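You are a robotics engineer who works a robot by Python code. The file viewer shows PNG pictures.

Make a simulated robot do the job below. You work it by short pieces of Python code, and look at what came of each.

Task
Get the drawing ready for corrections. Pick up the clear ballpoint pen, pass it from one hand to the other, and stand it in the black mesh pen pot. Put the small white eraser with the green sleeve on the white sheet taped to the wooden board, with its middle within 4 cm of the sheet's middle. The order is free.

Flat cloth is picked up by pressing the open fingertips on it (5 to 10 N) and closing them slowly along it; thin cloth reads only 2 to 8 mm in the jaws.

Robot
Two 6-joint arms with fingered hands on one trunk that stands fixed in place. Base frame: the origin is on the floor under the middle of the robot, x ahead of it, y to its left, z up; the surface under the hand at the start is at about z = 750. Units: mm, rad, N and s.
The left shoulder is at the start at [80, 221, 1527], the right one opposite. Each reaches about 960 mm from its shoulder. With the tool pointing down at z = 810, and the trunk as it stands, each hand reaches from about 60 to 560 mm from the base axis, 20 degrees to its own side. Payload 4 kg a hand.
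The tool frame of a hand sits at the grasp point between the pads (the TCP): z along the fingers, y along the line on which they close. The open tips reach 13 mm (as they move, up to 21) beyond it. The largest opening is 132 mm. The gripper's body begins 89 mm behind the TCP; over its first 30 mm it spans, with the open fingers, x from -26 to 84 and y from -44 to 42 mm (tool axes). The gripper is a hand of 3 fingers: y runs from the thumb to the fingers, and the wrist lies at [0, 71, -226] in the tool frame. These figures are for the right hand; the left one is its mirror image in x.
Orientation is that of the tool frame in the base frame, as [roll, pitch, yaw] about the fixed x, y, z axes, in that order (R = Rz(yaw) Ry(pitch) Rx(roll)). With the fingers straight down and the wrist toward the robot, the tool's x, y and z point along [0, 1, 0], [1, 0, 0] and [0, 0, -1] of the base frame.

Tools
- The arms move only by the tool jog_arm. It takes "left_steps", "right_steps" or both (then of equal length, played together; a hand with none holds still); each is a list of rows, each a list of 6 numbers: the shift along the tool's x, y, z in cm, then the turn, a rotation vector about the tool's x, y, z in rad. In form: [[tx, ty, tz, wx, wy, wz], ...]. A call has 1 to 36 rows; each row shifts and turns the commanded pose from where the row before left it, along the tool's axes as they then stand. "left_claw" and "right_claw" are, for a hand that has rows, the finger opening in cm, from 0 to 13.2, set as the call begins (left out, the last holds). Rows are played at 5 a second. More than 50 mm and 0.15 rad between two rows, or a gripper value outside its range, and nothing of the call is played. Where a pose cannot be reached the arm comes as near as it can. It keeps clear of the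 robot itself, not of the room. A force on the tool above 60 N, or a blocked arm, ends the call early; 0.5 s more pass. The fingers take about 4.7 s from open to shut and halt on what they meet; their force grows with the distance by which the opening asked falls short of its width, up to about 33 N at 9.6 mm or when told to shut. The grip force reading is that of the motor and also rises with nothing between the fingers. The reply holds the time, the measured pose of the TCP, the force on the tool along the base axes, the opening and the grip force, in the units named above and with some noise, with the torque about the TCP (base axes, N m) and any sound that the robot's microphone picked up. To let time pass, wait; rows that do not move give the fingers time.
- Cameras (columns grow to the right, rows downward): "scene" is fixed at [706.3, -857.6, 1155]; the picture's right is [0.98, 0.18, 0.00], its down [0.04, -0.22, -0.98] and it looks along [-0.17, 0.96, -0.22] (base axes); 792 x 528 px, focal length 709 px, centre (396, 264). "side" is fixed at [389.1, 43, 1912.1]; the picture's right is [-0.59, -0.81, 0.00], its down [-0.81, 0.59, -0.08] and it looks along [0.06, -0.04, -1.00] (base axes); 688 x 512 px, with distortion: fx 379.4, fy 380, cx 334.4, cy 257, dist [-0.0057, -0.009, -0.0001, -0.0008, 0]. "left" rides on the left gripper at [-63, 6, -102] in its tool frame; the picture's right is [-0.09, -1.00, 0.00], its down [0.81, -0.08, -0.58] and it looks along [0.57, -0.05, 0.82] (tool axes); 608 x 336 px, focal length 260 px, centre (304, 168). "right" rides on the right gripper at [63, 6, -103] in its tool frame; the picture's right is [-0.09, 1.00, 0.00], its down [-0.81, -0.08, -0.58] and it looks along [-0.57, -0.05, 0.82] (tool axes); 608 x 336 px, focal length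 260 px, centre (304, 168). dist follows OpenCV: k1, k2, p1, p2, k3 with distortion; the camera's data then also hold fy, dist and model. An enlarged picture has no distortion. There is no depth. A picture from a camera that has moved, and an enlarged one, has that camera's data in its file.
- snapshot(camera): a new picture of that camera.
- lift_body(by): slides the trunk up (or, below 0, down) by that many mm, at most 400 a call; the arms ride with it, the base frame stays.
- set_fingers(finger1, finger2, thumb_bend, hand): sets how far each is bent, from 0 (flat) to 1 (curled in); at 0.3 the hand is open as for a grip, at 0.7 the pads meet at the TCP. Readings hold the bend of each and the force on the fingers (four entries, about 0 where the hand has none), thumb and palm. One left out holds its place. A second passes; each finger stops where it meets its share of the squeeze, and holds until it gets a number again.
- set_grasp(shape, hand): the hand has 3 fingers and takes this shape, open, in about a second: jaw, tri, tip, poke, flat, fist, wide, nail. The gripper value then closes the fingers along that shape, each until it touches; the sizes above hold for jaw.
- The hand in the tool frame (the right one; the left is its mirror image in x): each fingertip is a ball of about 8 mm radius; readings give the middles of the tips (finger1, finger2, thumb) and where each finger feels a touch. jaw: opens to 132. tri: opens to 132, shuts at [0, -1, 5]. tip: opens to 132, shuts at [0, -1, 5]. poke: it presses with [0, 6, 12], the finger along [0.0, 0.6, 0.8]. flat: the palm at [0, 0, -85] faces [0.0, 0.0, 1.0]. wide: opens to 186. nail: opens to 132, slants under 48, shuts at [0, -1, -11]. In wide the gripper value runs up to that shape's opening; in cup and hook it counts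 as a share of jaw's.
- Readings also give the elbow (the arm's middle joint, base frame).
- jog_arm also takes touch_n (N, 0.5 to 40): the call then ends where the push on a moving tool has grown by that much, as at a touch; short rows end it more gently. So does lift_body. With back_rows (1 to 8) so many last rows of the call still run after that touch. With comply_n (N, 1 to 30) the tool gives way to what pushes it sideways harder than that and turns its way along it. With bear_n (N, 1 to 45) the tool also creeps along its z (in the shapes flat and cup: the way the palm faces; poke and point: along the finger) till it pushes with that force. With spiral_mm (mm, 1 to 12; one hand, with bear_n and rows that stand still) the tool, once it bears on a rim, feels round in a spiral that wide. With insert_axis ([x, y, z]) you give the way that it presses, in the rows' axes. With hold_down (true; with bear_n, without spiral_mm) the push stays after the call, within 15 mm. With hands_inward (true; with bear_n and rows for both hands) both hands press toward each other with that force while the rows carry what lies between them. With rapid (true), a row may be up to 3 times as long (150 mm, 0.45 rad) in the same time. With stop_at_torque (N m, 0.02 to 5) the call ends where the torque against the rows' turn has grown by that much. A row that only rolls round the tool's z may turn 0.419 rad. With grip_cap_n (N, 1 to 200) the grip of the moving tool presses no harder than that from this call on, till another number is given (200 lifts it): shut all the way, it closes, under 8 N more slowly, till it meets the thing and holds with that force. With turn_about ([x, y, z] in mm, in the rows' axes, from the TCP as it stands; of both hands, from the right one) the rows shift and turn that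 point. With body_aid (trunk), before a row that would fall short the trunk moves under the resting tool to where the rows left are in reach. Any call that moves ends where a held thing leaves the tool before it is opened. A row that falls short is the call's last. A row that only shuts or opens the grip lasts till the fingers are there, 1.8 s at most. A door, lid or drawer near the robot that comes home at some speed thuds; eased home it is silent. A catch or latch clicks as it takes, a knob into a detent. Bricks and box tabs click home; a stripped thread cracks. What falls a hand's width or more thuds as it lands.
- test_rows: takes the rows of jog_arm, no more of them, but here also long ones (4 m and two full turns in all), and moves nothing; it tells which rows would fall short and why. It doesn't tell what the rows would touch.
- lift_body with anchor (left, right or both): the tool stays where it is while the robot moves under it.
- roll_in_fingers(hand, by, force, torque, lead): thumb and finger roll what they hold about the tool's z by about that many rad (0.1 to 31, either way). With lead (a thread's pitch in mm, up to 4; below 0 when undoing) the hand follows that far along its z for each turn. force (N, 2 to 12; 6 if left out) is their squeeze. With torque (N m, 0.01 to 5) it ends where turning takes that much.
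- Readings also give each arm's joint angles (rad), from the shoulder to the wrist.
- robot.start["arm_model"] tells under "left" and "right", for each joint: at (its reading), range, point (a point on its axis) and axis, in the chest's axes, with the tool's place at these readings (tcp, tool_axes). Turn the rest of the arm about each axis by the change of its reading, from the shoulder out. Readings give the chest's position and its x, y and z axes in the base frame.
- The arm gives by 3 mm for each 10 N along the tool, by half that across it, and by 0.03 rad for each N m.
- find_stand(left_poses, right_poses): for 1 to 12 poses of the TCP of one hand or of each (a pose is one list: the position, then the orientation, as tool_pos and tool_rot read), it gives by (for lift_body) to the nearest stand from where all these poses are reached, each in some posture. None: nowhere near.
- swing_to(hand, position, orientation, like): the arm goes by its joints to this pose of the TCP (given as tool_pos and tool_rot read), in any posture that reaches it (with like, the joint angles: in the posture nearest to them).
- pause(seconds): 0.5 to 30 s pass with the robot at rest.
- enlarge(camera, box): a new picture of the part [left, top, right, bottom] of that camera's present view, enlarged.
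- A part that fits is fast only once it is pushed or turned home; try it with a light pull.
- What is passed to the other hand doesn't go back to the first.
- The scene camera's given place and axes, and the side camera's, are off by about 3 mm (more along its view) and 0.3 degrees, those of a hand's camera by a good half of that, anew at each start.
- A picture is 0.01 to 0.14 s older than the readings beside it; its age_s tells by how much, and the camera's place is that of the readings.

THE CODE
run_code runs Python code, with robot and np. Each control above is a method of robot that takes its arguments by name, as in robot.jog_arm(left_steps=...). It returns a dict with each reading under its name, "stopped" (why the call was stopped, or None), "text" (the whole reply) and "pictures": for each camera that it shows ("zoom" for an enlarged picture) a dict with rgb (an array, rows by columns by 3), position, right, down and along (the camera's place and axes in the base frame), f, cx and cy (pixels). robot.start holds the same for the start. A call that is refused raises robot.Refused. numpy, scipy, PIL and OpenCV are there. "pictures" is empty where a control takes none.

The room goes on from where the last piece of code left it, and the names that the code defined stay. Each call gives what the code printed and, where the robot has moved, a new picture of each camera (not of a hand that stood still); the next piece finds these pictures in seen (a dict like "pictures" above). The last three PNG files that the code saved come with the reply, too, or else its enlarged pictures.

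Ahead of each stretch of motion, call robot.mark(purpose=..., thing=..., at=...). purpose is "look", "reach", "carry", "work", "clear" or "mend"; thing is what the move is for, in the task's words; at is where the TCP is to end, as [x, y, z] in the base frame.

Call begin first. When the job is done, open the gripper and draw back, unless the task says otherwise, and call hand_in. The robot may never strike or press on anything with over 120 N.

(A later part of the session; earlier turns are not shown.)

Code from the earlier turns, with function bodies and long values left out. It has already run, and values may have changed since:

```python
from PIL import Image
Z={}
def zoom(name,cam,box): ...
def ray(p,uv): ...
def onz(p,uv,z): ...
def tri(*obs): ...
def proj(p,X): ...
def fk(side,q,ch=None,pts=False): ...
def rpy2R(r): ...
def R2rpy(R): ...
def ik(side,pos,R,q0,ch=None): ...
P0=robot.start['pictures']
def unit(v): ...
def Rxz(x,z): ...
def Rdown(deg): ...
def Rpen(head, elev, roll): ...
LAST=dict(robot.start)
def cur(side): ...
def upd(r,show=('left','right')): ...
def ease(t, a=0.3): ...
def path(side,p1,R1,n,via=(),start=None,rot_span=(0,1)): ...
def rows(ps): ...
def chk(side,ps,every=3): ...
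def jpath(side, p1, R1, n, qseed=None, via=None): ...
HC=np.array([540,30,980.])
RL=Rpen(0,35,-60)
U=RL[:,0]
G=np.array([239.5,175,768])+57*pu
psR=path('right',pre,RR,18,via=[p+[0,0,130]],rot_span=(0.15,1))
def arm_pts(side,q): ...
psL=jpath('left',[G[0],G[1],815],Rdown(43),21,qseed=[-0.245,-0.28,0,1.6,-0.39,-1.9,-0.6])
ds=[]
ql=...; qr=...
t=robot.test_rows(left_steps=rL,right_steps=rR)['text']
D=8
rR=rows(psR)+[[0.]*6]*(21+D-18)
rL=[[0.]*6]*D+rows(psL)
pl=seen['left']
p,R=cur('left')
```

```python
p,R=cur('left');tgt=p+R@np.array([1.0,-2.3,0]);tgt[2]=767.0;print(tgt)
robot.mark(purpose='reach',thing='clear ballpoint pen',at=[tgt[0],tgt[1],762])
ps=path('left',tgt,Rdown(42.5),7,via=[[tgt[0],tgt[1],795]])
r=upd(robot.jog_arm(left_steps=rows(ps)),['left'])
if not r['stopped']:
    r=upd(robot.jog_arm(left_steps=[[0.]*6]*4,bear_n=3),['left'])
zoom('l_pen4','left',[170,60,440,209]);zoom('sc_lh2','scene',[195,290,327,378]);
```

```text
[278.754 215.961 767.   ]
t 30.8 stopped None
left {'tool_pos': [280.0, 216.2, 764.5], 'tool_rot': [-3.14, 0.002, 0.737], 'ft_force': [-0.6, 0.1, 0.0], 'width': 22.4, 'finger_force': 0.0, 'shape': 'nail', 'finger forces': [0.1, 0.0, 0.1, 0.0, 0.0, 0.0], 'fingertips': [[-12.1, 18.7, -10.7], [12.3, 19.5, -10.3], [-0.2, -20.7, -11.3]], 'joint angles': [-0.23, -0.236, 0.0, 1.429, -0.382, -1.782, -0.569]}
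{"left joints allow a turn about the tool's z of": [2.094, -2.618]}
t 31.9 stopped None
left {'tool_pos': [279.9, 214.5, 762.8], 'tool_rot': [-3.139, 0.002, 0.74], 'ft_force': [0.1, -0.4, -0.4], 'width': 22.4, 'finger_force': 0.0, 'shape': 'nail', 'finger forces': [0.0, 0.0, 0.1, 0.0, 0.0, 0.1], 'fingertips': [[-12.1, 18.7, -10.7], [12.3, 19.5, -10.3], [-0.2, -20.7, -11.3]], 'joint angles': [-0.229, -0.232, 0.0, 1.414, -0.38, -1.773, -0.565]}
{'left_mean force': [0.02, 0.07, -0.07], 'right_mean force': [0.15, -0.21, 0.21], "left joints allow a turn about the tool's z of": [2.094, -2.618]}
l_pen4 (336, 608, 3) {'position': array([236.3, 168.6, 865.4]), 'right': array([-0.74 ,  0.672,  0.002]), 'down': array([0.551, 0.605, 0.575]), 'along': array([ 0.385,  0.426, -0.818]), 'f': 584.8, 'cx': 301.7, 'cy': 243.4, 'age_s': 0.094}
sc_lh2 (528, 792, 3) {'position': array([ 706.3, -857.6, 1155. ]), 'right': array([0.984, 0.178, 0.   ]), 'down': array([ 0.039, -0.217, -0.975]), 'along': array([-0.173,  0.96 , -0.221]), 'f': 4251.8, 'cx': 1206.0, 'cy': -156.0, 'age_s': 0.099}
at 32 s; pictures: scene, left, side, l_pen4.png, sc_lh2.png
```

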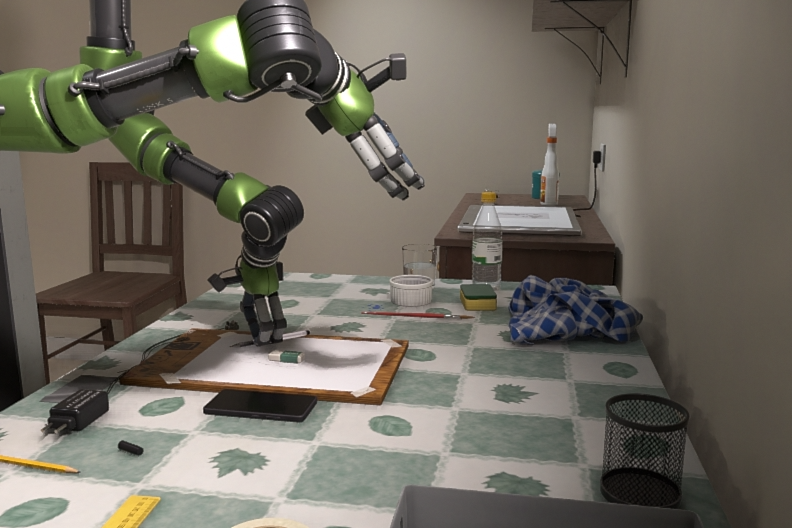

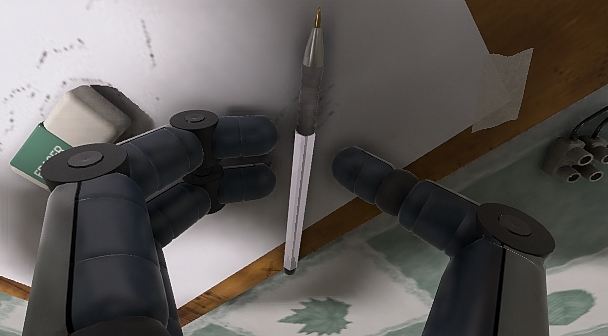

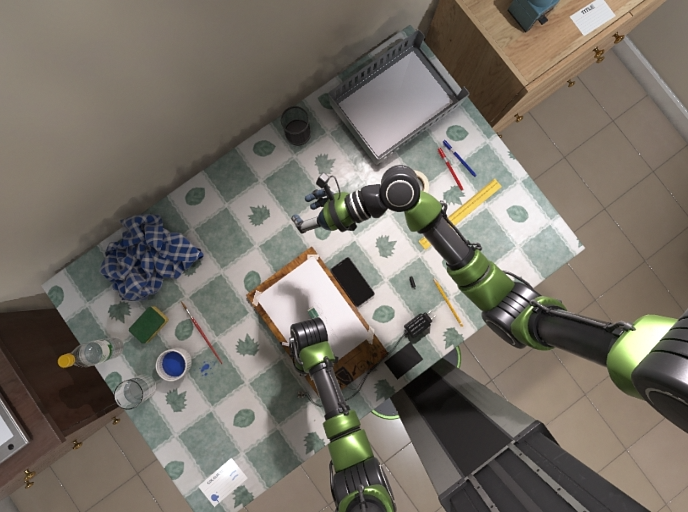

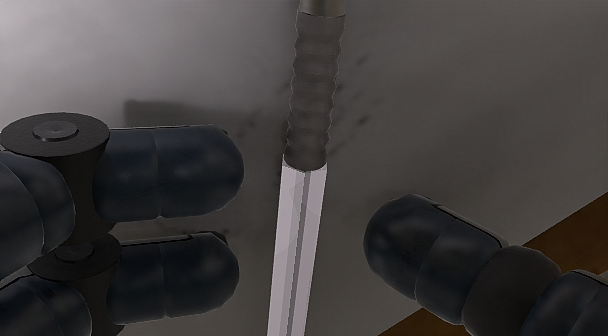

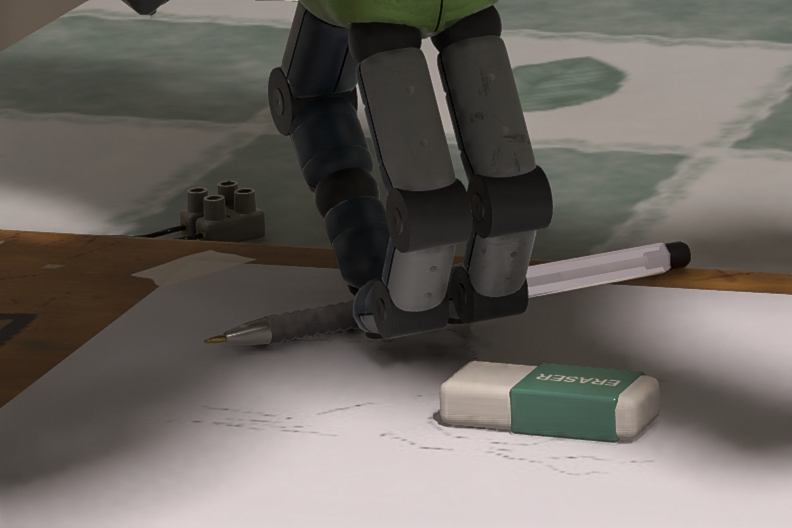

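```python
r=upd(robot.jog_arm(left_steps=[[0,0,.05,0,0,0]]*3+[[0.]*6]*4,bear_n=3),['left'])
if r['left_mean force'][2]>1.5:
    r=upd(robot.jog_arm(left_steps=[[0.]*6]*8,left_claw=0,grip_cap_n=5,bear_n=3),['left'])
zoom('l_pen4','left',[170,60,440,209]);zoom('sc_lh2','scene',[195,290,327,378]);
```

```text
t 33.7 stopped None
left {'tool_pos': [279.3, 216.9, 759.6], 'tool_rot': [-3.138, 0.001, 0.738], 'ft_force': [0.2, 0.7, 3.8], 'width': 22.6, 'finger_force': 0.1, 'shape': 'nail', 'finger forces': [0.0, 0.0, 0.0, 0.0, 0.1, 0.0], 'fingertips': [[-12.1, 18.7, -10.7], [12.3, 19.5, -10.3], [0.5, -19.9, -11.7]], 'joint angles': [-0.23, -0.229, 0.0, 1.403, -0.382, -1.768, -0.562]}
{'left_mean force': [-0.39, 0.94, 3.59], 'right_mean force': [-0.13, -0.01, -0.1], "left joints allow a turn about the tool's z of": [2.094, -2.793]}
t 36.9 stopped None
left {'tool_pos': [279.6, 215.5, 760.0], 'tool_rot': [-3.14, 0.001, 0.738], 'ft_force': [0.0, -0.4, 2.2], 'width': 3.1, 'finger_force': 4.7, 'shape': 'nail', 'finger forces': [2.1, 2.2, 0.0, 0.1, 4.3, 0.0], 'fingertips': [[-12.4, 0.1, -11.1], [12.1, 0.3, -11.2], [0.3, -18.9, -13.3]], 'joint angles': [-0.23, -0.229, 0.0, 1.401, -0.38, -1.766, -0.56]}
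{'left_mean force': [-0.36, 0.35, 2.74], 'left_touch': [[-10.9, -6.1, -8.1], [11.2, -5.4, -7.4], [-0.6, -11.9, -8.9]], 'right_mean force': [-0.17, 0.06, -0.13], "left joints allow a turn about the tool's z of": [2.094, -2.793]}
l_pen4 (336, 608, 3) {'position': array([235.2, 169.4, 861.9]), 'right': array([-0.74 ,  0.673,  0.001]), 'down': array([0.551, 0.606, 0.574]), 'along': array([ 0.386,  0.425, -0.819]), 'f': 584.8, 'cx': 301.7, 'cy': 243.4, 'age_s': 0.074}
sc_lh2 (528, 792, 3) {'position': array([ 706.3, -857.6, 1155. ]), 'right': array([0.984, 0.178, 0.   ]), 'down': array([ 0.039, -0.217, -0.975]), 'along': array([-0.173,  0.96 , -0.221]), 'f': 4251.8, 'cx': 1206.0, 'cy': -156.0, 'age_s': 0.079}
at 37 s; pictures: scene, left, side, l_pen4.png, sc_lh2.png
```

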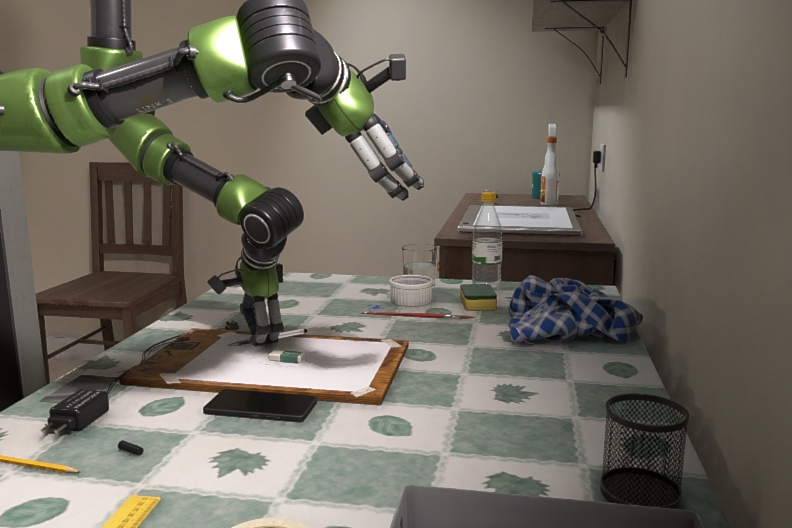

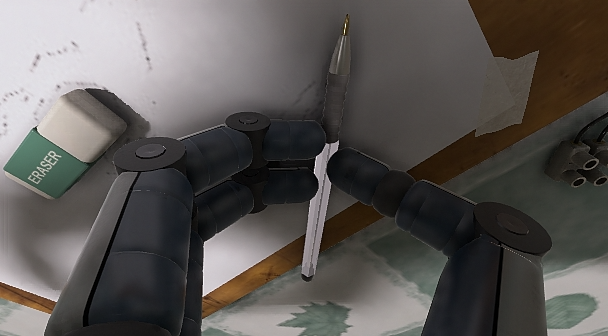

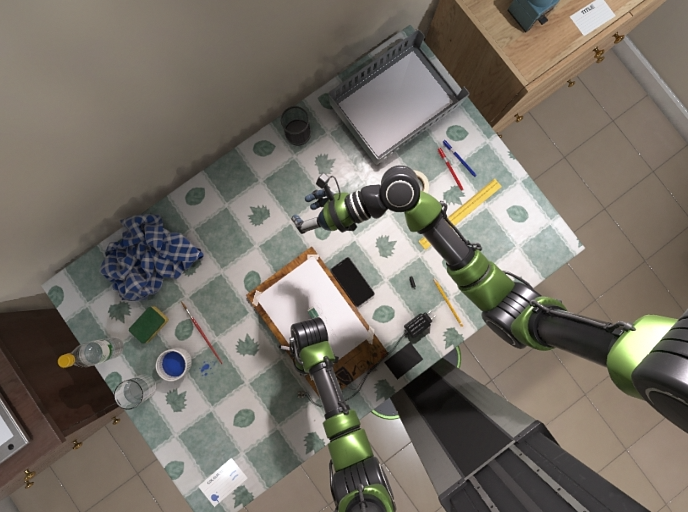

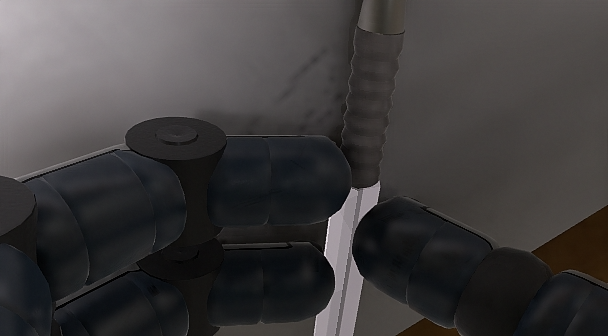

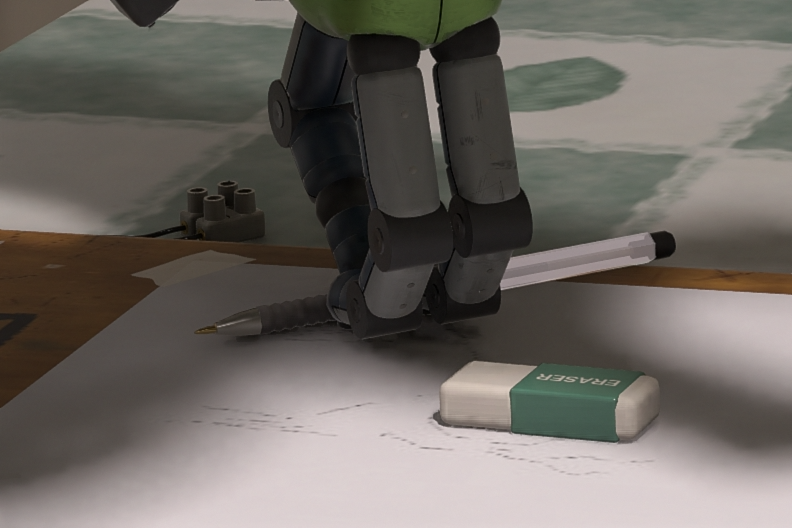

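```python
robot.mark(purpose='carry',thing='clear ballpoint pen',at=list(HC))
r=upd(robot.jog_arm(left_steps=[[0,0,-.4,0,0,0]]+[[0,0,-.8,0,0,0]]*4),['left'])
zoom('l_pen4','left',[170,60,440,209]);zoom('sc_lh2','scene',[195,275,327,363]);
```

```text
t 38.4 stopped None
left {'tool_pos': [278.3, 215.9, 794.4], 'tool_rot': [-3.14, 0.001, 0.738], 'ft_force': [0.4, 0.3, 0.2], 'width': 3.1, 'finger_force': 5.2, 'shape': 'nail', 'finger forces': [2.0, 1.6, 0.0, 0.0, 3.1, 0.0], 'fingertips': [[-12.4, 0.1, -11.1], [12.1, 0.3, -11.2], [0.3, -18.9, -13.3]], 'joint angles': [-0.23, -0.272, 0.0, 1.55, -0.389, -1.861, -0.602]}
{'left_touch': [[-11.3, -6.8, -6.7], [10.8, -6.6, -7.0], [0.7, -12.3, -8.7]], "left joints allow a turn about the tool's z of": [2.094, -2.443]}
l_pen4 (336, 608, 3) {'position': array([233.5, 169.4, 895.7]), 'right': array([-0.738,  0.675,  0.001]), 'down': array([0.553, 0.604, 0.575]), 'along': array([ 0.387,  0.425, -0.818]), 'f': 584.8, 'cx': 301.7, 'cy': 243.4, 'age_s': 0.078}
sc_lh2 (528, 792, 3) {'position': array([ 706.3, -857.6, 1155. ]), 'right': array([0.984, 0.178, 0.   ]), 'down': array([ 0.039, -0.217, -0.975]), 'along': array([-0.173,  0.96 , -0.221]), 'f': 4251.8, 'cx': 1206.0, 'cy': -66.0, 'age_s': 0.083}
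at 38 s; pictures: scene, left, side, l_pen4.png, sc_lh2.png
```

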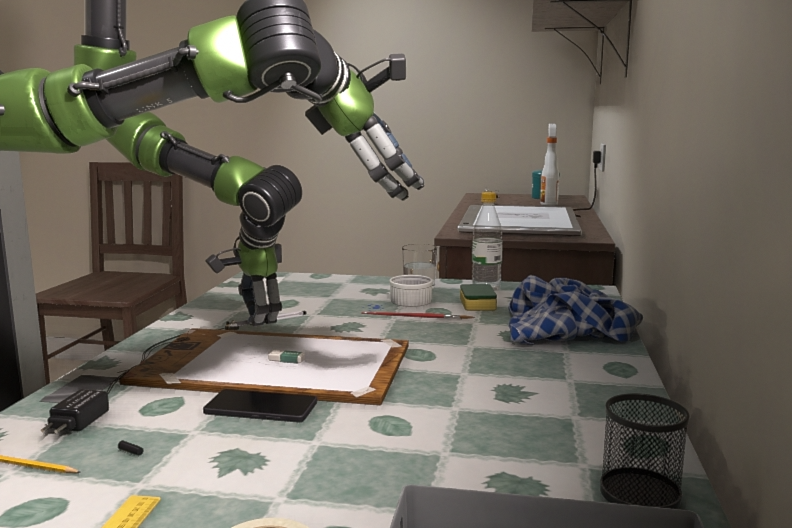

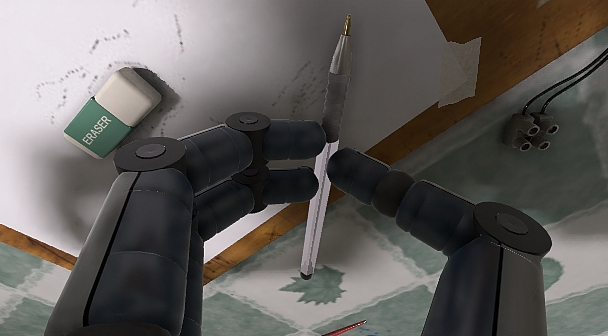

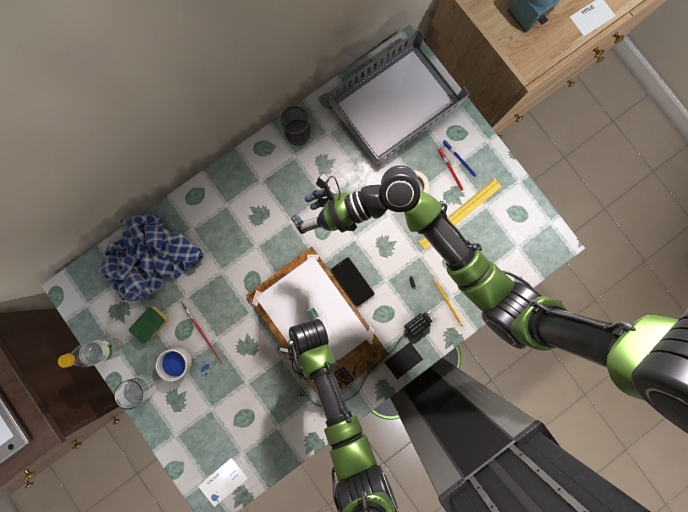

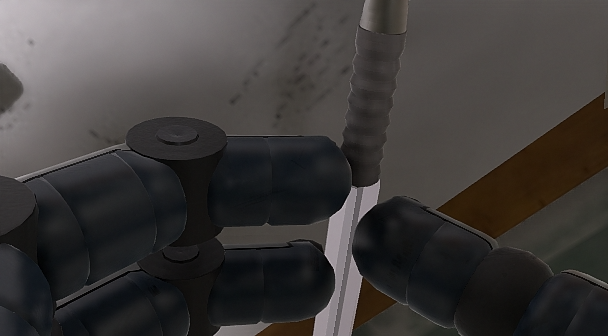

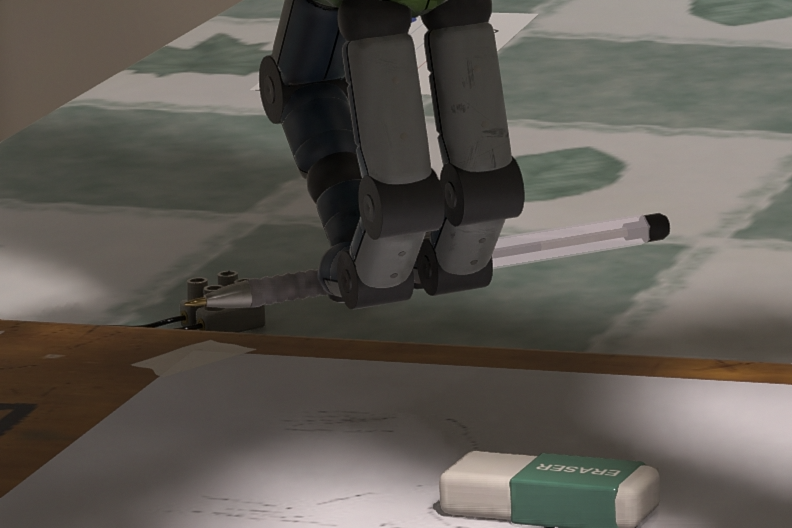

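```python
pR,RRm=cur('right');pL,RLm=cur('left')
gL=np.array([65,-8.7,-6.])
HC=pR+RRm@np.array([0,-0.8,52])-RL@gL;print(HC)
ps=path('left',HC,RL,18,via=[pL+[25,0,50]])
bad=chk('left',ps)
tips=np.array([pR+RRm@np.array(f) for f in LAST['right_fingertips']])
dm=[int(np.linalg.norm((p+np.linspace([-60,-9,-6],[88,-9,-6],30)@R.T)[:,None]-tips[None],axis=2).min()) for p,R in ps];print(dm)
t=robot.test_rows(left_steps=rows(ps))['text'];print(t)
if 'every row is in reach' in t and min(dm)>35:
    robot.mark(purpose='carry',thing='clear ballpoint pen',at=list(HC))
    r=upd(robot.jog_arm(left_steps=rows(ps)))
    zoom('sc_ho','scene',[310,150,475,260])
    c=proj(P0['side'],HC+30*U);zoom('si_ho','side',[int(c[0]-57),int(c[1]-43),int(c[0]+58),int(c[1]+43)])
    Z['r_ho']=robot.snapshot(camera='right')['pictures']['right'];Image.fromarray(Z['r_ho']['rgb']).resize((1216,672),Image.LANCZOS).save('r_ho.png')
```

```text
[531.872  10.854 998.23 ]
max step 27.571602265033338 0.10987076806115133
0 [278. 216. 794.] [-0.22 -0.26  0.    1.53 -0.39 -1.86 -0.61] 0.0
3 [298. 207. 820.] [-0.21 -0.3   0.    1.66 -0.4  -1.82 -0.71] 0.0
6 [348. 169. 865.] [-0.21 -0.32  0.    1.83 -0.34 -1.68 -0.87] 0.0
9 [403. 124. 908.] [-0.2  -0.3   0.    1.9  -0.22 -1.49 -1.05] 0.0
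12 [458.  77. 947.] [-0.17 -0.23  0.    1.88 -0.04 -1.28 -1.26] 0.0
15 [509.  31. 983.] [-0.14 -0.12  0.    1.78  0.19 -1.1  -1.5 ] 0.0
18 [532.  11. 998.] [-0.14 -0.06  0.    1.71  0.31 -1.03 -1.62] 0.0
[435, 431, 419, 398, 372, 341, 309, 277, 246, 214, 184, 154, 125, 99, 77, 63, 57, 55, 54]
every row is in reach
left fingertips at the last pose, as now bent (base frame): [[521.0, 20.0, 996.0], [541.0, 20.0, 1010.0], [539.0, 31.0, 991.0]]
t 42.5 stopped None
left {'tool_pos': [534.1, 10.8, 998.3], 'tool_rot': [2.099, -0.612, -0.003], 'ft_force': [0.2, 0.7, -0.1], 'width': 3.2, 'finger_force': 4.9, 'shape': 'nail', 'finger forces': [1.8, 1.6, 0.1, 0.0, 3.1, 0.0], 'fingertips': [[-12.4, 0.1, -11.1], [12.1, 0.3, -11.2], [0.3, -18.9, -13.3]], 'joint angles': [-0.143, -0.072, 0.0, 1.728, 0.307, -1.028, -1.614]}
right {'tool_pos': [560.9, -2.4, 1070.2], 'tool_rot': [-2.708, -0.61, 0.001], 'ft_force': [0.0, -0.8, -0.5], 'width': 36.1, 'finger_force': 0.1, 'shape': 'jaw', 'finger forces': [0.1, 0.0, 0.0, 0.0, 0.0, 0.1], 'fingertips': [[12.0, 26.8, 5.0], [-11.5, 26.4, 5.6], [0.0, -28.2, 4.7]], 'joint angles': [-0.157, 0.021, 0.0, 1.841, 1.094, -1.302, 1.346]}
{'left_touch': [[-10.9, -6.5, -6.4], [10.7, -6.5, -7.6], [-0.1, -12.1, -9.4]], "left joints allow a turn about the tool's z of": [0.873, -5.061]}
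sc_ho (528, 792, 3) {'position': array([ 706.3, -857.6, 1155. ]), 'right': array([0.984, 0.178, 0.   ]), 'down': array([ 0.039, -0.217, -0.975]), 'along': array([-0.173,  0.96 , -0.221]), 'f': 3401.5, 'cx': 412.8, 'cy': 547.2, 'age_s': 0.093}
si_ho (510, 688, 3) {'position': array([ 389.1,   43. , 1912.1]), 'right': array([-0.589, -0.808,  0.   ]), 'down': array([-0.806,  0.587, -0.076]), 'along': array([ 0.061, -0.045, -0.997]), 'f': 2250.1, 'cx': 527.1, 'cy': 467.9, 'age_s': 0.066}
at 43 s; pictures: scene, left, side, sc_ho.png, si_ho.png, r_ho.png
```

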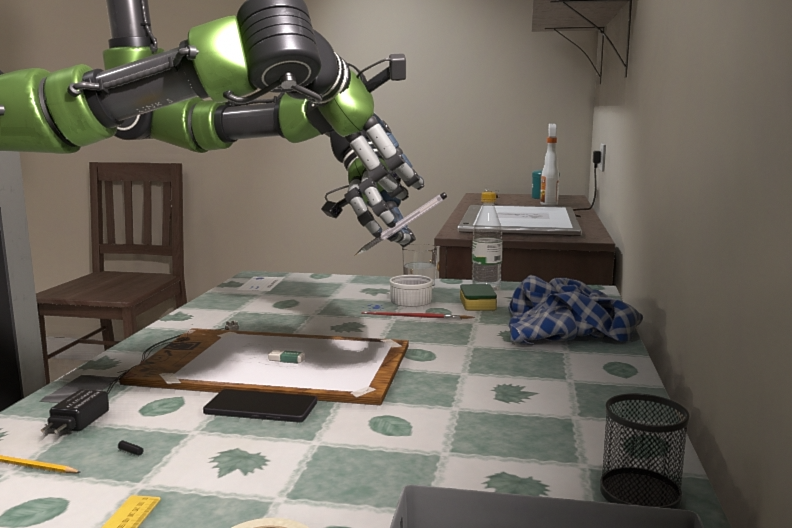

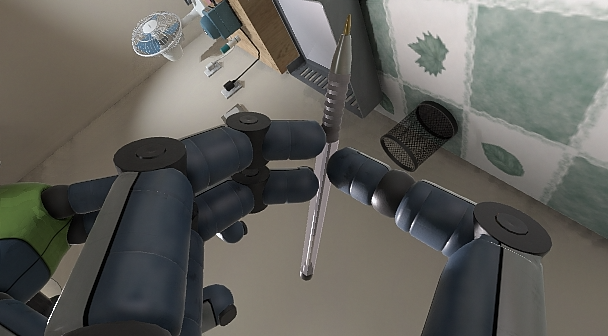

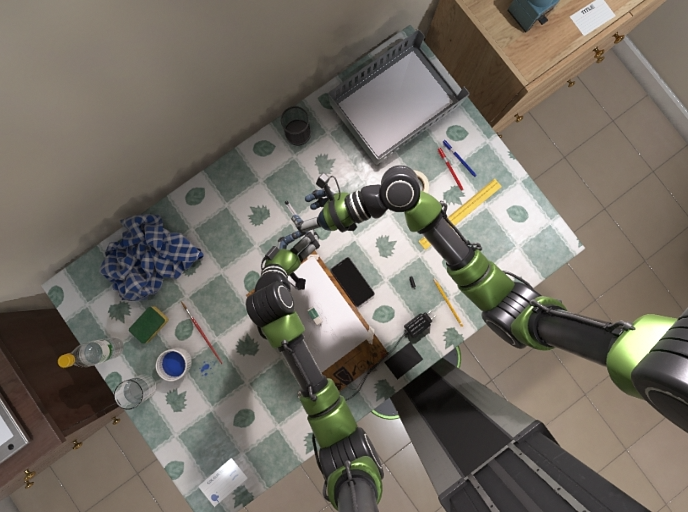

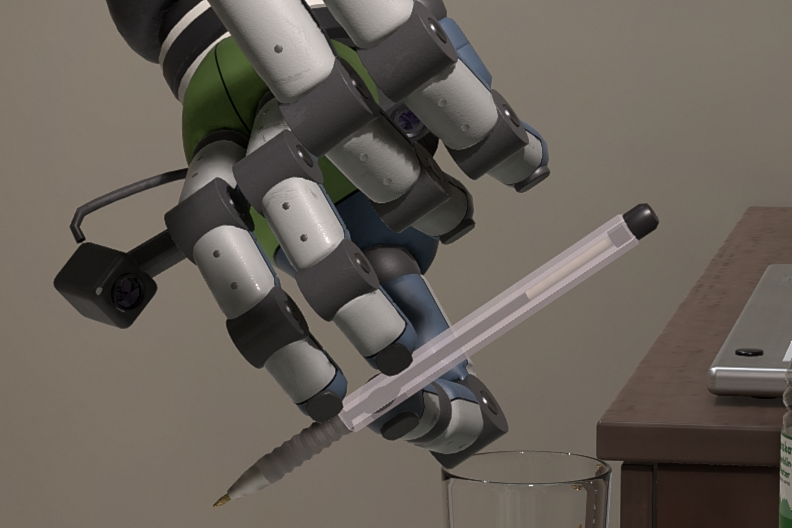

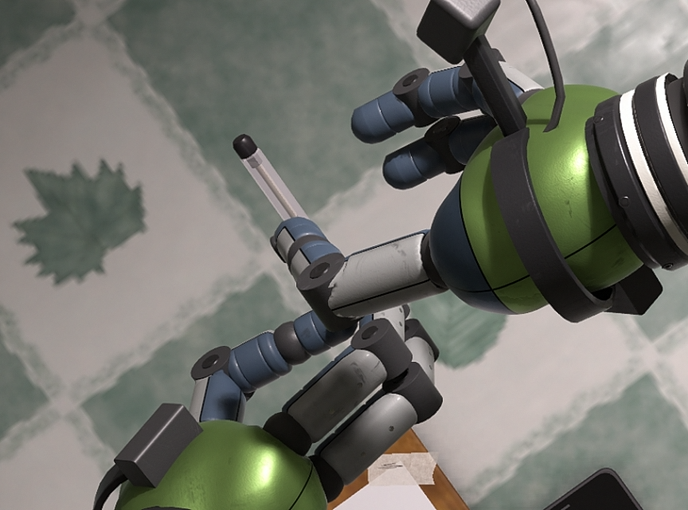

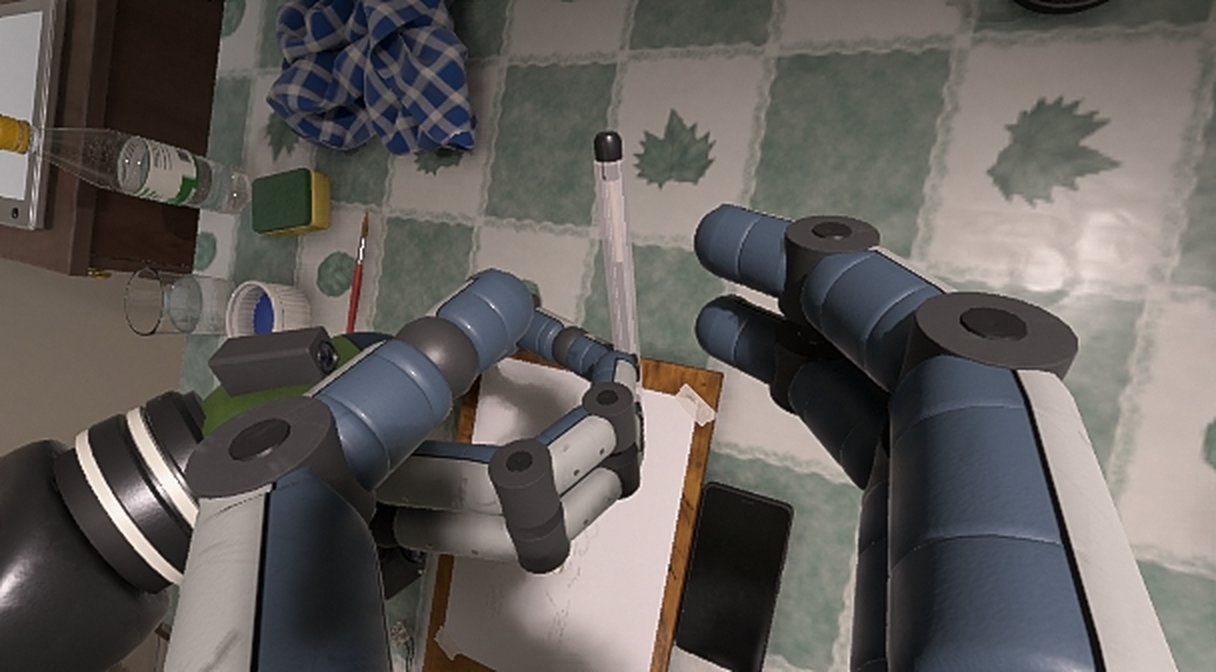

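```python
pR,RRm=cur('right');pL,RLm=cur('left');pl=seen['left'];Z['l_ho']=pl
inR=lambda X:RRm.T@(X-pR); inL=lambda X:RLm.T@(X-pL)
# cap centre
o={'sc':(Z['sc_ho'],(641,220)),'si':(Z['si_ho'],(244,146)),'r':(Z['r_ho'],(304,73)),'l':(pl,(306.5,274.5))}
for ks in [('sc','si'),('r','l'),('sc','r'),('sc','si','r','l')]:
    X,e=tri(*[o[k] for k in ks]);print(ks,X,e,'R',inR(X),'L',inL(X))
X,e=tri((Z['sc_ho'],(214,505)),(pl,(350,15)));print('tip',X,e,inR(X),inL(X))
X,e=tri((Z['sc_ho'],(346,421)),(pl,(332,142)));print('gripend',X,e,inR(X),inL(X))
def plane(p,a,b):
    o,d1=ray(p,a);_,d2=ray(p,b);n=unit(np.cross(d1,d2));return n,n@o
n1,c1=plane(pl,(350,15),(306.5,274.5));n2,c2=plane(Z['r_ho'],(304,73),(313,172))
for x in [-60,-12,0,12]:
    X=np.linalg.solve(np.array([n1,n2,RRm[:,0]]),[c1,c2,RRm[:,0]@pR+x]);print(inR(X),inL(X))
for f in LAST['right_fingertips']: X=pR+RRm@f;print('Rtip',proj(Z['sc_ho'],X),proj(Z['si_ho'],X),proj(pl,X),2*proj(Z['r_ho'],X))
for f in LAST['left_fingertips']: X=pL+RLm@f;print('Ltip',proj(Z['sc_ho'],X),proj(Z['si_ho'],X),proj(pl,X),2*proj(Z['r_ho'],X))
```

```text
('sc', 'si') [ 609.179   18.988 1043.087] [0.9, 0.9] R [24.057  1.597 54.241] L [87.162 -9.82  -4.01 ]
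('r', 'l') [ 606.645   20.176 1042.615] [0.9, 0.9] R [21.71   0.069 53.776] L [84.814 -9.489 -5.57 ]
('sc', 'r') [ 607.339   19.693 1042.385] [1.0, 1.0] R [22.148  0.754 54.104] L [85.251 -9.755 -4.859]
('sc', 'si', 'r', 'l') [ 608.268   19.544 1042.975] [0.2, 1.8, 2.0, 0.7] R [23.247  0.91  54.085] L [86.351 -9.726 -4.707]
tip [490.211  22.624 961.154] [2.4, 2.4] [-120.389   -2.229   54.916] [-57.293 -10.357  -7.494]
gripend [529.252  20.741 986.214] [0.7, 0.7] [-74.034   0.281  55.764] [-10.936 -11.127  -5.001]
[-60.      0.702  54.496] [ 3.103 -9.873 -4.724]
[-12.      0.753  54.349] [51.103 -9.884 -4.775]
[-0.     0.766 54.313] [63.103 -9.887 -4.787]
[12.     0.779 54.276] [75.103 -9.89  -4.8  ]
Rtip [507.629 153.726] [376.199 130.69 ] [233.046 231.367] [727.922 237.78 ]
Rtip [432.131 207.267] [406.046 178.701] [231.44  206.582] [722.257 323.829]
Rtip [448.658  84.847] [302.72  249.704] [215.718 302.635] [496.276 303.969]
Ltip [312.977 387.15 ] [382.644 346.695] [306.153 145.614] [617.251 412.494]
Ltip [386.027 336.606] [351.703 302.465] [300.605 191.344] [611.416 362.881]
Ltip [391.467 401.163] [333.767 327.143] [346.805 176.948] [604.189 357.318]
at 43 s; pictures: none, as the robot has not moved
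```

```python
tgt=pR+RRm@np.array([0.5,1.3,49.9])
robot.mark(purpose='reach',thing='clear ballpoint pen',at=list(tgt))
ps=path('right',tgt,RRm,8)
print(robot.test_rows(right_steps=rows(ps))['text'])
r=upd(robot.jog_arm(right_steps=rows(ps)))
zoom('l_ho2','left',[170,187,440,336]);zoom('r_ho2','right',[170,60,440,209]);zoom('sc_ho2','scene',[340,160,472,248]);
pR,RRm=cur('right');pL,RLm=cur('left')
for f in LAST['right_fingertips']: X=pR+RRm@f;print('Rtip',proj(Z['sc_ho2'],X),proj(Z['l_ho2'],X),proj(Z['r_ho2'],X))
print(inR(pL+RLm@np.array([63.1,-9.89,-4.79])))
```

```text
every row is in reach
right fingertips at the last pose, as now bent (base frame): [[607.0, -4.0, 1027.0], [588.0, -4.0, 1013.0], [584.0, 46.0, 1039.0]]
t 44.5 stopped None
left {'tool_pos': [534.1, 10.9, 998.2], 'tool_rot': [2.099, -0.612, -0.003], 'ft_force': [-0.2, 0.7, -0.2], 'width': 3.2, 'finger_force': 5.2, 'shape': 'nail', 'finger forces': [1.9, 1.6, 0.0, 0.1, 3.2, 0.0], 'fingertips': [[-12.4, 0.1, -11.1], [12.1, 0.3, -11.2], [0.3, -18.9, -13.3]], 'joint angles': [-0.143, -0.072, 0.0, 1.728, 0.307, -1.028, -1.614]}
right {'tool_pos': [587.1, 18.0, 1032.8], 'tool_rot': [-2.708, -0.61, 0.003], 'ft_force': [0.7, -0.1, -0.7], 'width': 36.1, 'finger_force': 0.1, 'shape': 'jaw', 'finger forces': [0.0, 0.1, 0.0, 0.0, 0.0, 0.0], 'fingertips': [[12.0, 26.8, 5.0], [-11.5, 26.4, 5.6], [0.0, -28.2, 4.7]], 'joint angles': [-0.194, 0.084, 0.0, 1.658, 1.115, -1.216, 1.25]}
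{'left_touch': [[-11.1, -5.1, -5.6], [11.3, -6.5, -7.6], [-0.9, -11.7, -8.9]], "right joints allow a turn about the tool's z of": [1.047, -4.712]}
l_ho2 (336, 608, 3) {'position': array([ 447.7,   97.9, 1007.2]), 'right': array([ 0.421,  0.498, -0.758]), 'down': array([0.541, 0.533, 0.651]), 'along': array([ 0.728, -0.684, -0.045]), 'f': 584.8, 'cx': 301.7, 'cy': -42.3, 'age_s': 0.078}
r_ho2 (336, 608, 3) {'position': array([ 585.7,  -30.9, 1144. ]), 'right': array([ 0.166, -0.903, -0.396]), 'down': array([-0.985, -0.175, -0.012]), 'along': array([-0.059,  0.392, -0.918]), 'f': 584.8, 'cx': 301.7, 'cy': 243.4, 'age_s': 0.075}
sc_ho2 (528, 792, 3) {'position': array([ 706.3, -857.6, 1155. ]), 'right': array([0.984, 0.178, 0.   ]), 'down': array([ 0.039, -0.217, -0.975]), 'along': array([-0.173,  0.96 , -0.221]), 'f': 4251.8, 'cx': 336.0, 'cy': 624.0, 'age_s': 0.082}
Rtip [596.159 307.989] [304.879  97.067] [429.949 126.697]
Rtip [503.159 371.759] [314.385  43.205] [424.255 223.192]
Rtip [516.234 214.665] [330.858 247.621] [172.34 200.92]
[-0.124  0.01   4.424]
at 44 s; pictures: scene, right, side, l_ho2.png, r_ho2.png, sc_ho2.png
```

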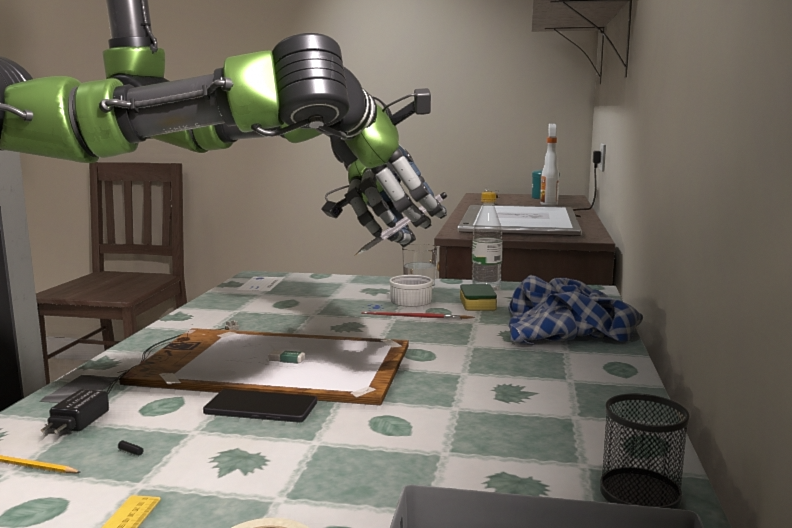

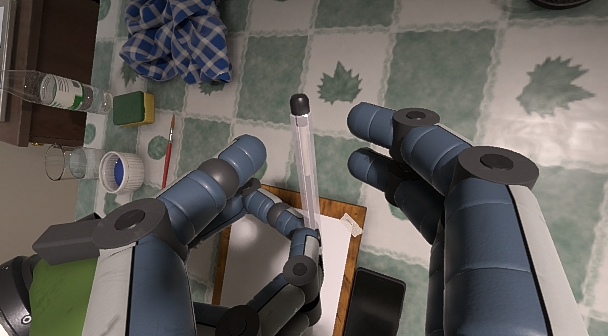

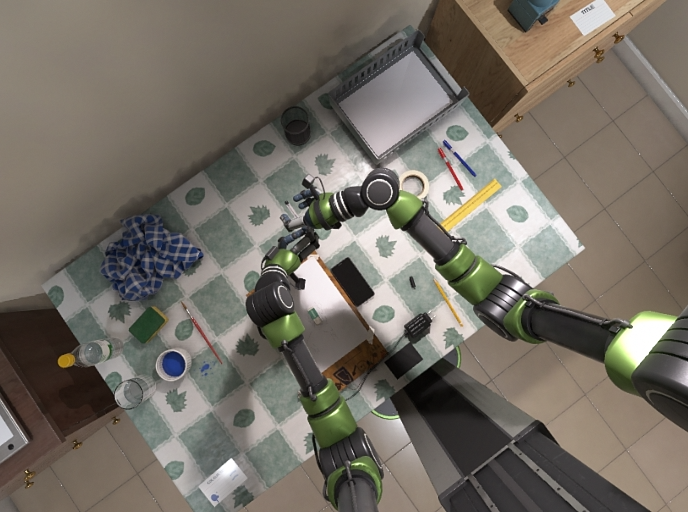

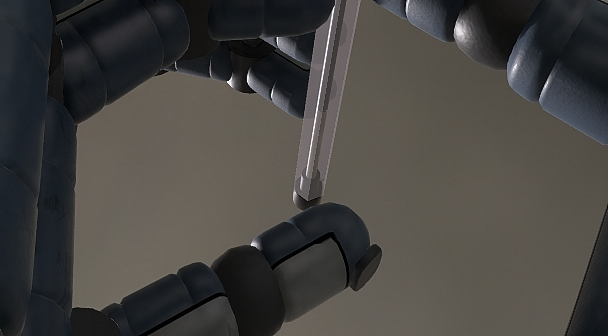

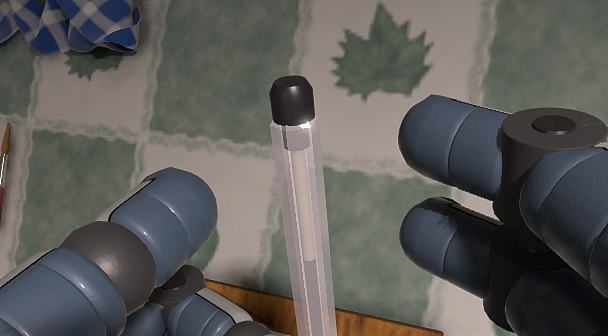

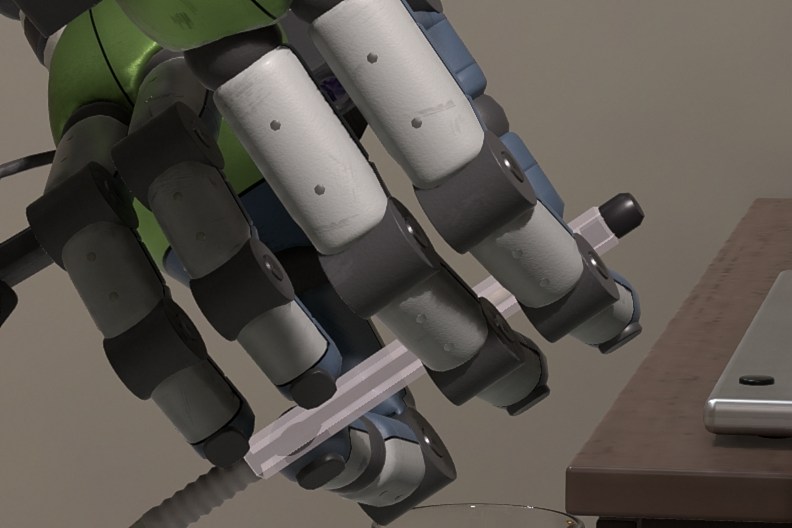

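```python
r=upd(robot.jog_arm(right_steps=[[0.]*6],right_claw=0,grip_cap_n=7))
if r['right_finger_force']<4 and r['right_width']>9:
    r=upd(robot.jog_arm(right_steps=[[0.]*6]*5))
zoom('l_ho2','left',[170,187,440,336]);zoom('r_ho2','right',[170,60,440,209]);zoom('sc_ho2','scene',[340,160,472,248]);
```

```text
t 46.3 stopped None
left {'tool_pos': [534.1, 10.8, 998.2], 'tool_rot': [2.099, -0.612, -0.003], 'ft_force': [-0.2, -1.1, 0.4], 'width': 2.6, 'finger_force': 5.1, 'shape': 'nail', 'finger forces': [1.9, 2.1, 0.0, 0.0, 3.1, 0.1], 'fingertips': [[-12.4, 0.1, -11.1], [12.1, 0.3, -11.2], [0.3, -18.9, -13.3]], 'joint angles': [-0.143, -0.072, 0.0, 1.728, 0.307, -1.028, -1.614]}
right {'tool_pos': [587.1, 18.0, 1032.5], 'tool_rot': [-2.708, -0.61, 0.001], 'ft_force': [-0.1, 0.8, 0.2], 'width': 2.8, 'finger_force': 6.9, 'shape': 'jaw', 'finger forces': [3.5, 4.1, 0.0, 0.0, 7.9, 0.0], 'fingertips': [[11.7, 11.8, 5.7], [-12.4, 10.4, 6.4], [-0.2, -10.3, 3.9]], 'joint angles': [-0.194, 0.084, 0.0, 1.656, 1.115, -1.216, 1.248]}
{'left_mean force': [-0.08, -0.2, -0.1], 'left_touch': [[-9.0, -6.3, -6.1], [15.1, -5.7, -5.2], [-0.1, -11.8, -8.9]], 'right_mean force': [-0.05, 0.16, -0.16], 'right_touch': [[12.2, 5.7, 4.2], [-10.8, 4.3, 5.4], [0.2, -2.8, 4.9]], "right joints allow a turn about the tool's z of": [1.047, -4.712]}
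l_ho2 (336, 608, 3) {'position': array([ 447.7,   97.8, 1007.2]), 'right': array([ 0.421,  0.498, -0.758]), 'down': array([0.541, 0.533, 0.651]), 'along': array([ 0.728, -0.684, -0.045]), 'f': 584.8, 'cx': 301.7, 'cy': -42.3, 'age_s': 0.099}
r_ho2 (336, 608, 3) {'position': array([ 585.7,  -30.9, 1143.7]), 'right': array([ 0.166, -0.903, -0.396]), 'down': array([-0.985, -0.175, -0.011]), 'along': array([-0.059,  0.392, -0.918]), 'f': 584.8, 'cx': 301.7, 'cy': 243.4, 'age_s': 0.097}
sc_ho2 (528, 792, 3) {'position': array([ 706.3, -857.6, 1155. ]), 'right': array([0.984, 0.178, 0.   ]), 'down': array([ 0.039, -0.217, -0.975]), 'along': array([-0.173,  0.96 , -0.221]), 'f': 4251.8, 'cx': 336.0, 'cy': 624.0, 'age_s': 0.07}
at 46 s; pictures: scene, right, side, l_ho2.png, r_ho2.png, sc_ho2.png
```

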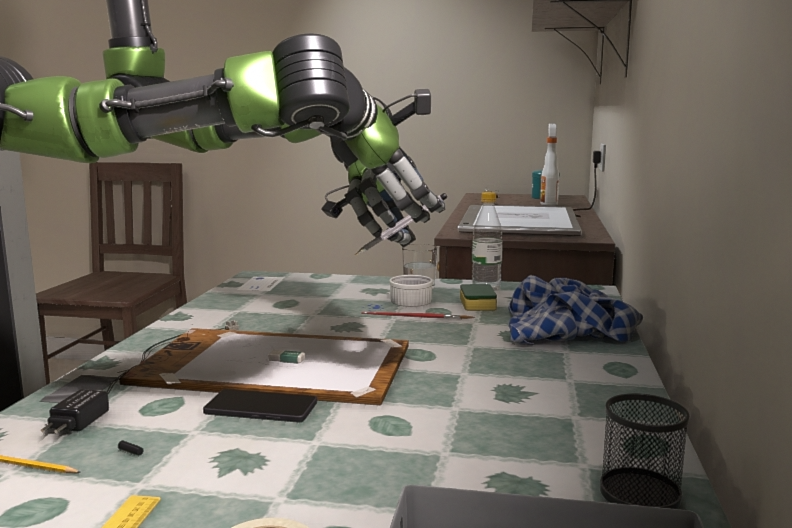

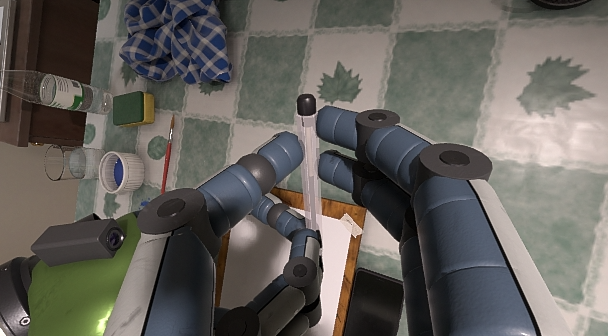

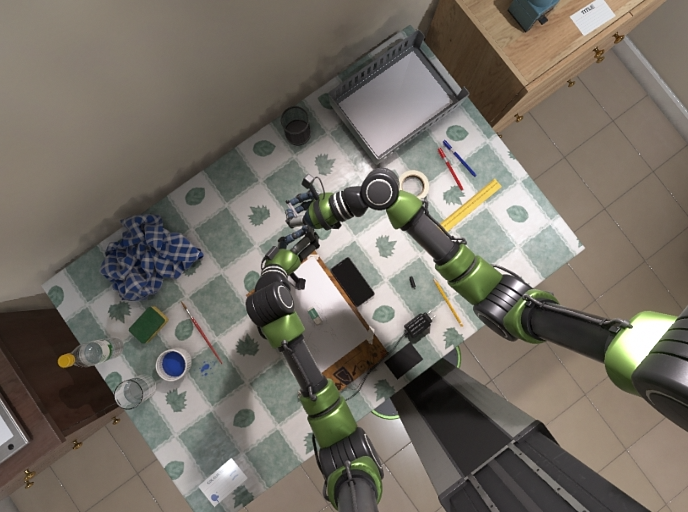

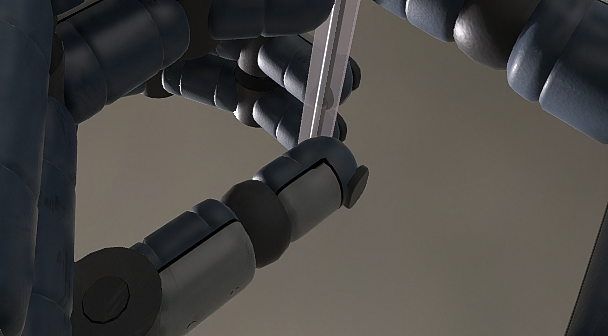

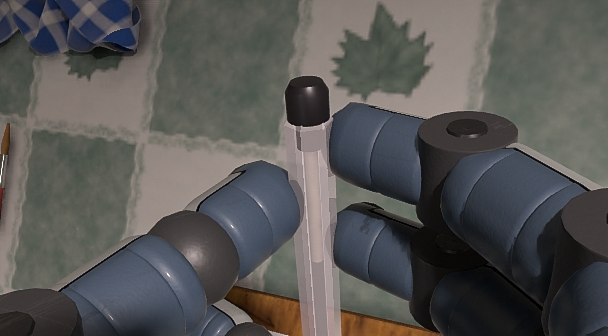

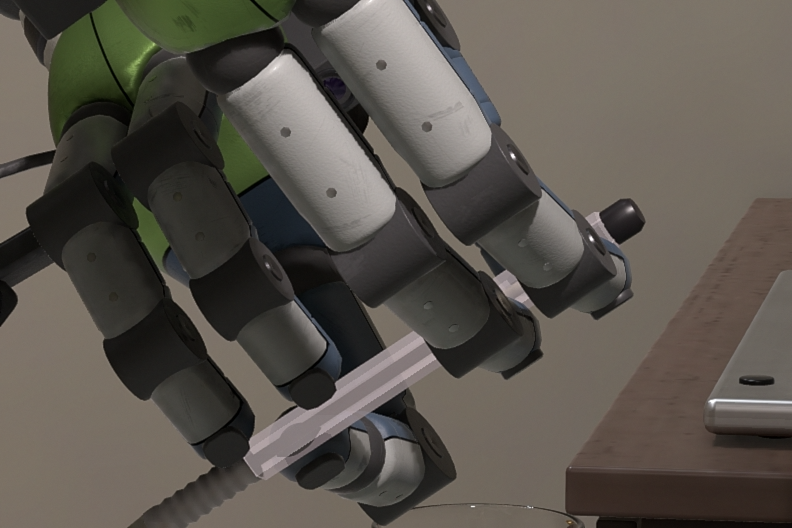

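```python
pL,RLm=cur('left');LB=pL-150*RLm[:,2]
robot.mark(purpose='clear',thing='clear ballpoint pen',at=list(LB))
r=upd(robot.jog_arm(left_steps=[[0.]*6],left_claw=4.2))
if r['left_width']>30 and r['right_finger forces'][4]>3:
    r=upd(robot.jog_arm(left_steps=rows(path('left',LB,RLm,9))))
zoom('sc_ho3','scene',[340,175,472,263]);zoom('r_ho3','right',[120,70,500,280]);zoom('l_ho3','left',[160,0,460,166]);
```

```text
t 47.8 stopped None
left {'tool_pos': [534.1, 10.9, 998.2], 'tool_rot': [2.099, -0.612, -0.003], 'ft_force': [-0.1, -1.0, -0.1], 'width': 42.0, 'finger_force': 0.0, 'shape': 'nail', 'finger forces': [0.0, 0.0, 0.0, 0.1, 0.0, 0.0], 'fingertips': [[-12.3, 28.7, -11.6], [12.2, 28.2, -10.7], [-0.2, -31.5, -12.2]], 'joint angles': [-0.143, -0.072, 0.0, 1.728, 0.307, -1.028, -1.614]}
right {'tool_pos': [587.1, 17.9, 1032.5], 'tool_rot': [-2.708, -0.61, 0.001], 'ft_force': [-0.4, 0.5, 0.3], 'width': 2.8, 'finger_force': 7.2, 'shape': 'jaw', 'finger forces': [3.6, 4.2, 0.0, 0.0, 7.7, 0.0], 'fingertips': [[11.7, 11.8, 5.7], [-12.4, 10.4, 6.4], [-0.2, -10.3, 3.9]], 'joint angles': [-0.194, 0.084, 0.0, 1.656, 1.115, -1.216, 1.248]}
{'left_mean force': [-0.11, 0.1, -0.26], 'right_mean force': [-0.05, 0.0, -0.24], 'right_touch': [[12.7, 5.8, 3.5], [-10.9, 4.8, 5.2], [0.0, -2.5, 5.3]], "left joints allow a turn about the tool's z of": [0.873, -5.061]}
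t 50.1 stopped None
left {'tool_pos': [492.2, 139.8, 1058.3], 'tool_rot': [2.099, -0.612, -0.003], 'ft_force': [0.9, 0.6, 0.1], 'width': 42.3, 'finger_force': 0.0, 'shape': 'nail', 'finger forces': [0.0, 0.0, 0.1, 0.1, 0.1, 0.0], 'fingertips': [[-12.3, 28.7, -11.6], [12.2, 28.2, -10.7], [0.3, -30.1, -12.0]], 'joint angles': [0.246, -0.155, 0.0, 1.986, 0.494, -1.337, -1.923]}
right {'tool_pos': [587.1, 18.2, 1032.5], 'tool_rot': [-2.708, -0.61, 0.001], 'ft_force': [0.3, -1.3, 0.3], 'width': 2.4, 'finger_force': 7.0, 'shape': 'jaw', 'finger forces': [3.9, 4.0, 0.0, 0.0, 7.7, 0.0], 'fingertips': [[12.2, 10.8, 5.1], [-12.4, 10.4, 6.4], [0.1, -9.7, 4.9]], 'joint angles': [-0.194, 0.084, 0.0, 1.656, 1.115, -1.216, 1.248]}
{'right_touch': [[11.7, 5.2, 4.7], [-11.6, 5.0, 5.8], [-0.1, -3.9, 4.8]], "left joints allow a turn about the tool's z of": [0.873, -1.047]}
sc_ho3 (528, 792, 3) {'position': array([ 706.3, -857.6, 1155. ]), 'right': array([0.984, 0.178, 0.   ]), 'down': array([ 0.039, -0.217, -0.975]), 'along': array([-0.173,  0.96 , -0.221]), 'f': 4251.8, 'cx': 336.0, 'cy': 534.0, 'age_s': 0.097}
r_ho3 (336, 608, 3) {'position': array([ 585.7,  -30.6, 1143.7]), 'right': array([ 0.165, -0.903, -0.396]), 'down': array([-0.985, -0.175, -0.011]), 'along': array([-0.059,  0.391, -0.918]), 'f': 415.5, 'cx': 294.4, 'cy': 156.8, 'age_s': 0.09}
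l_ho3 (336, 608, 3) {'position': array([ 406.6,  225.4, 1068. ]), 'right': array([ 0.42 ,  0.499, -0.758]), 'down': array([0.539, 0.534, 0.651]), 'along': array([ 0.73 , -0.682, -0.045]), 'f': 525.6, 'cx': 291.9, 'cy': 340.0, 'age_s': 0.093}
at 50 s; pictures: scene, left, side, sc_ho3.png, r_ho3.png, l_ho3.png
```

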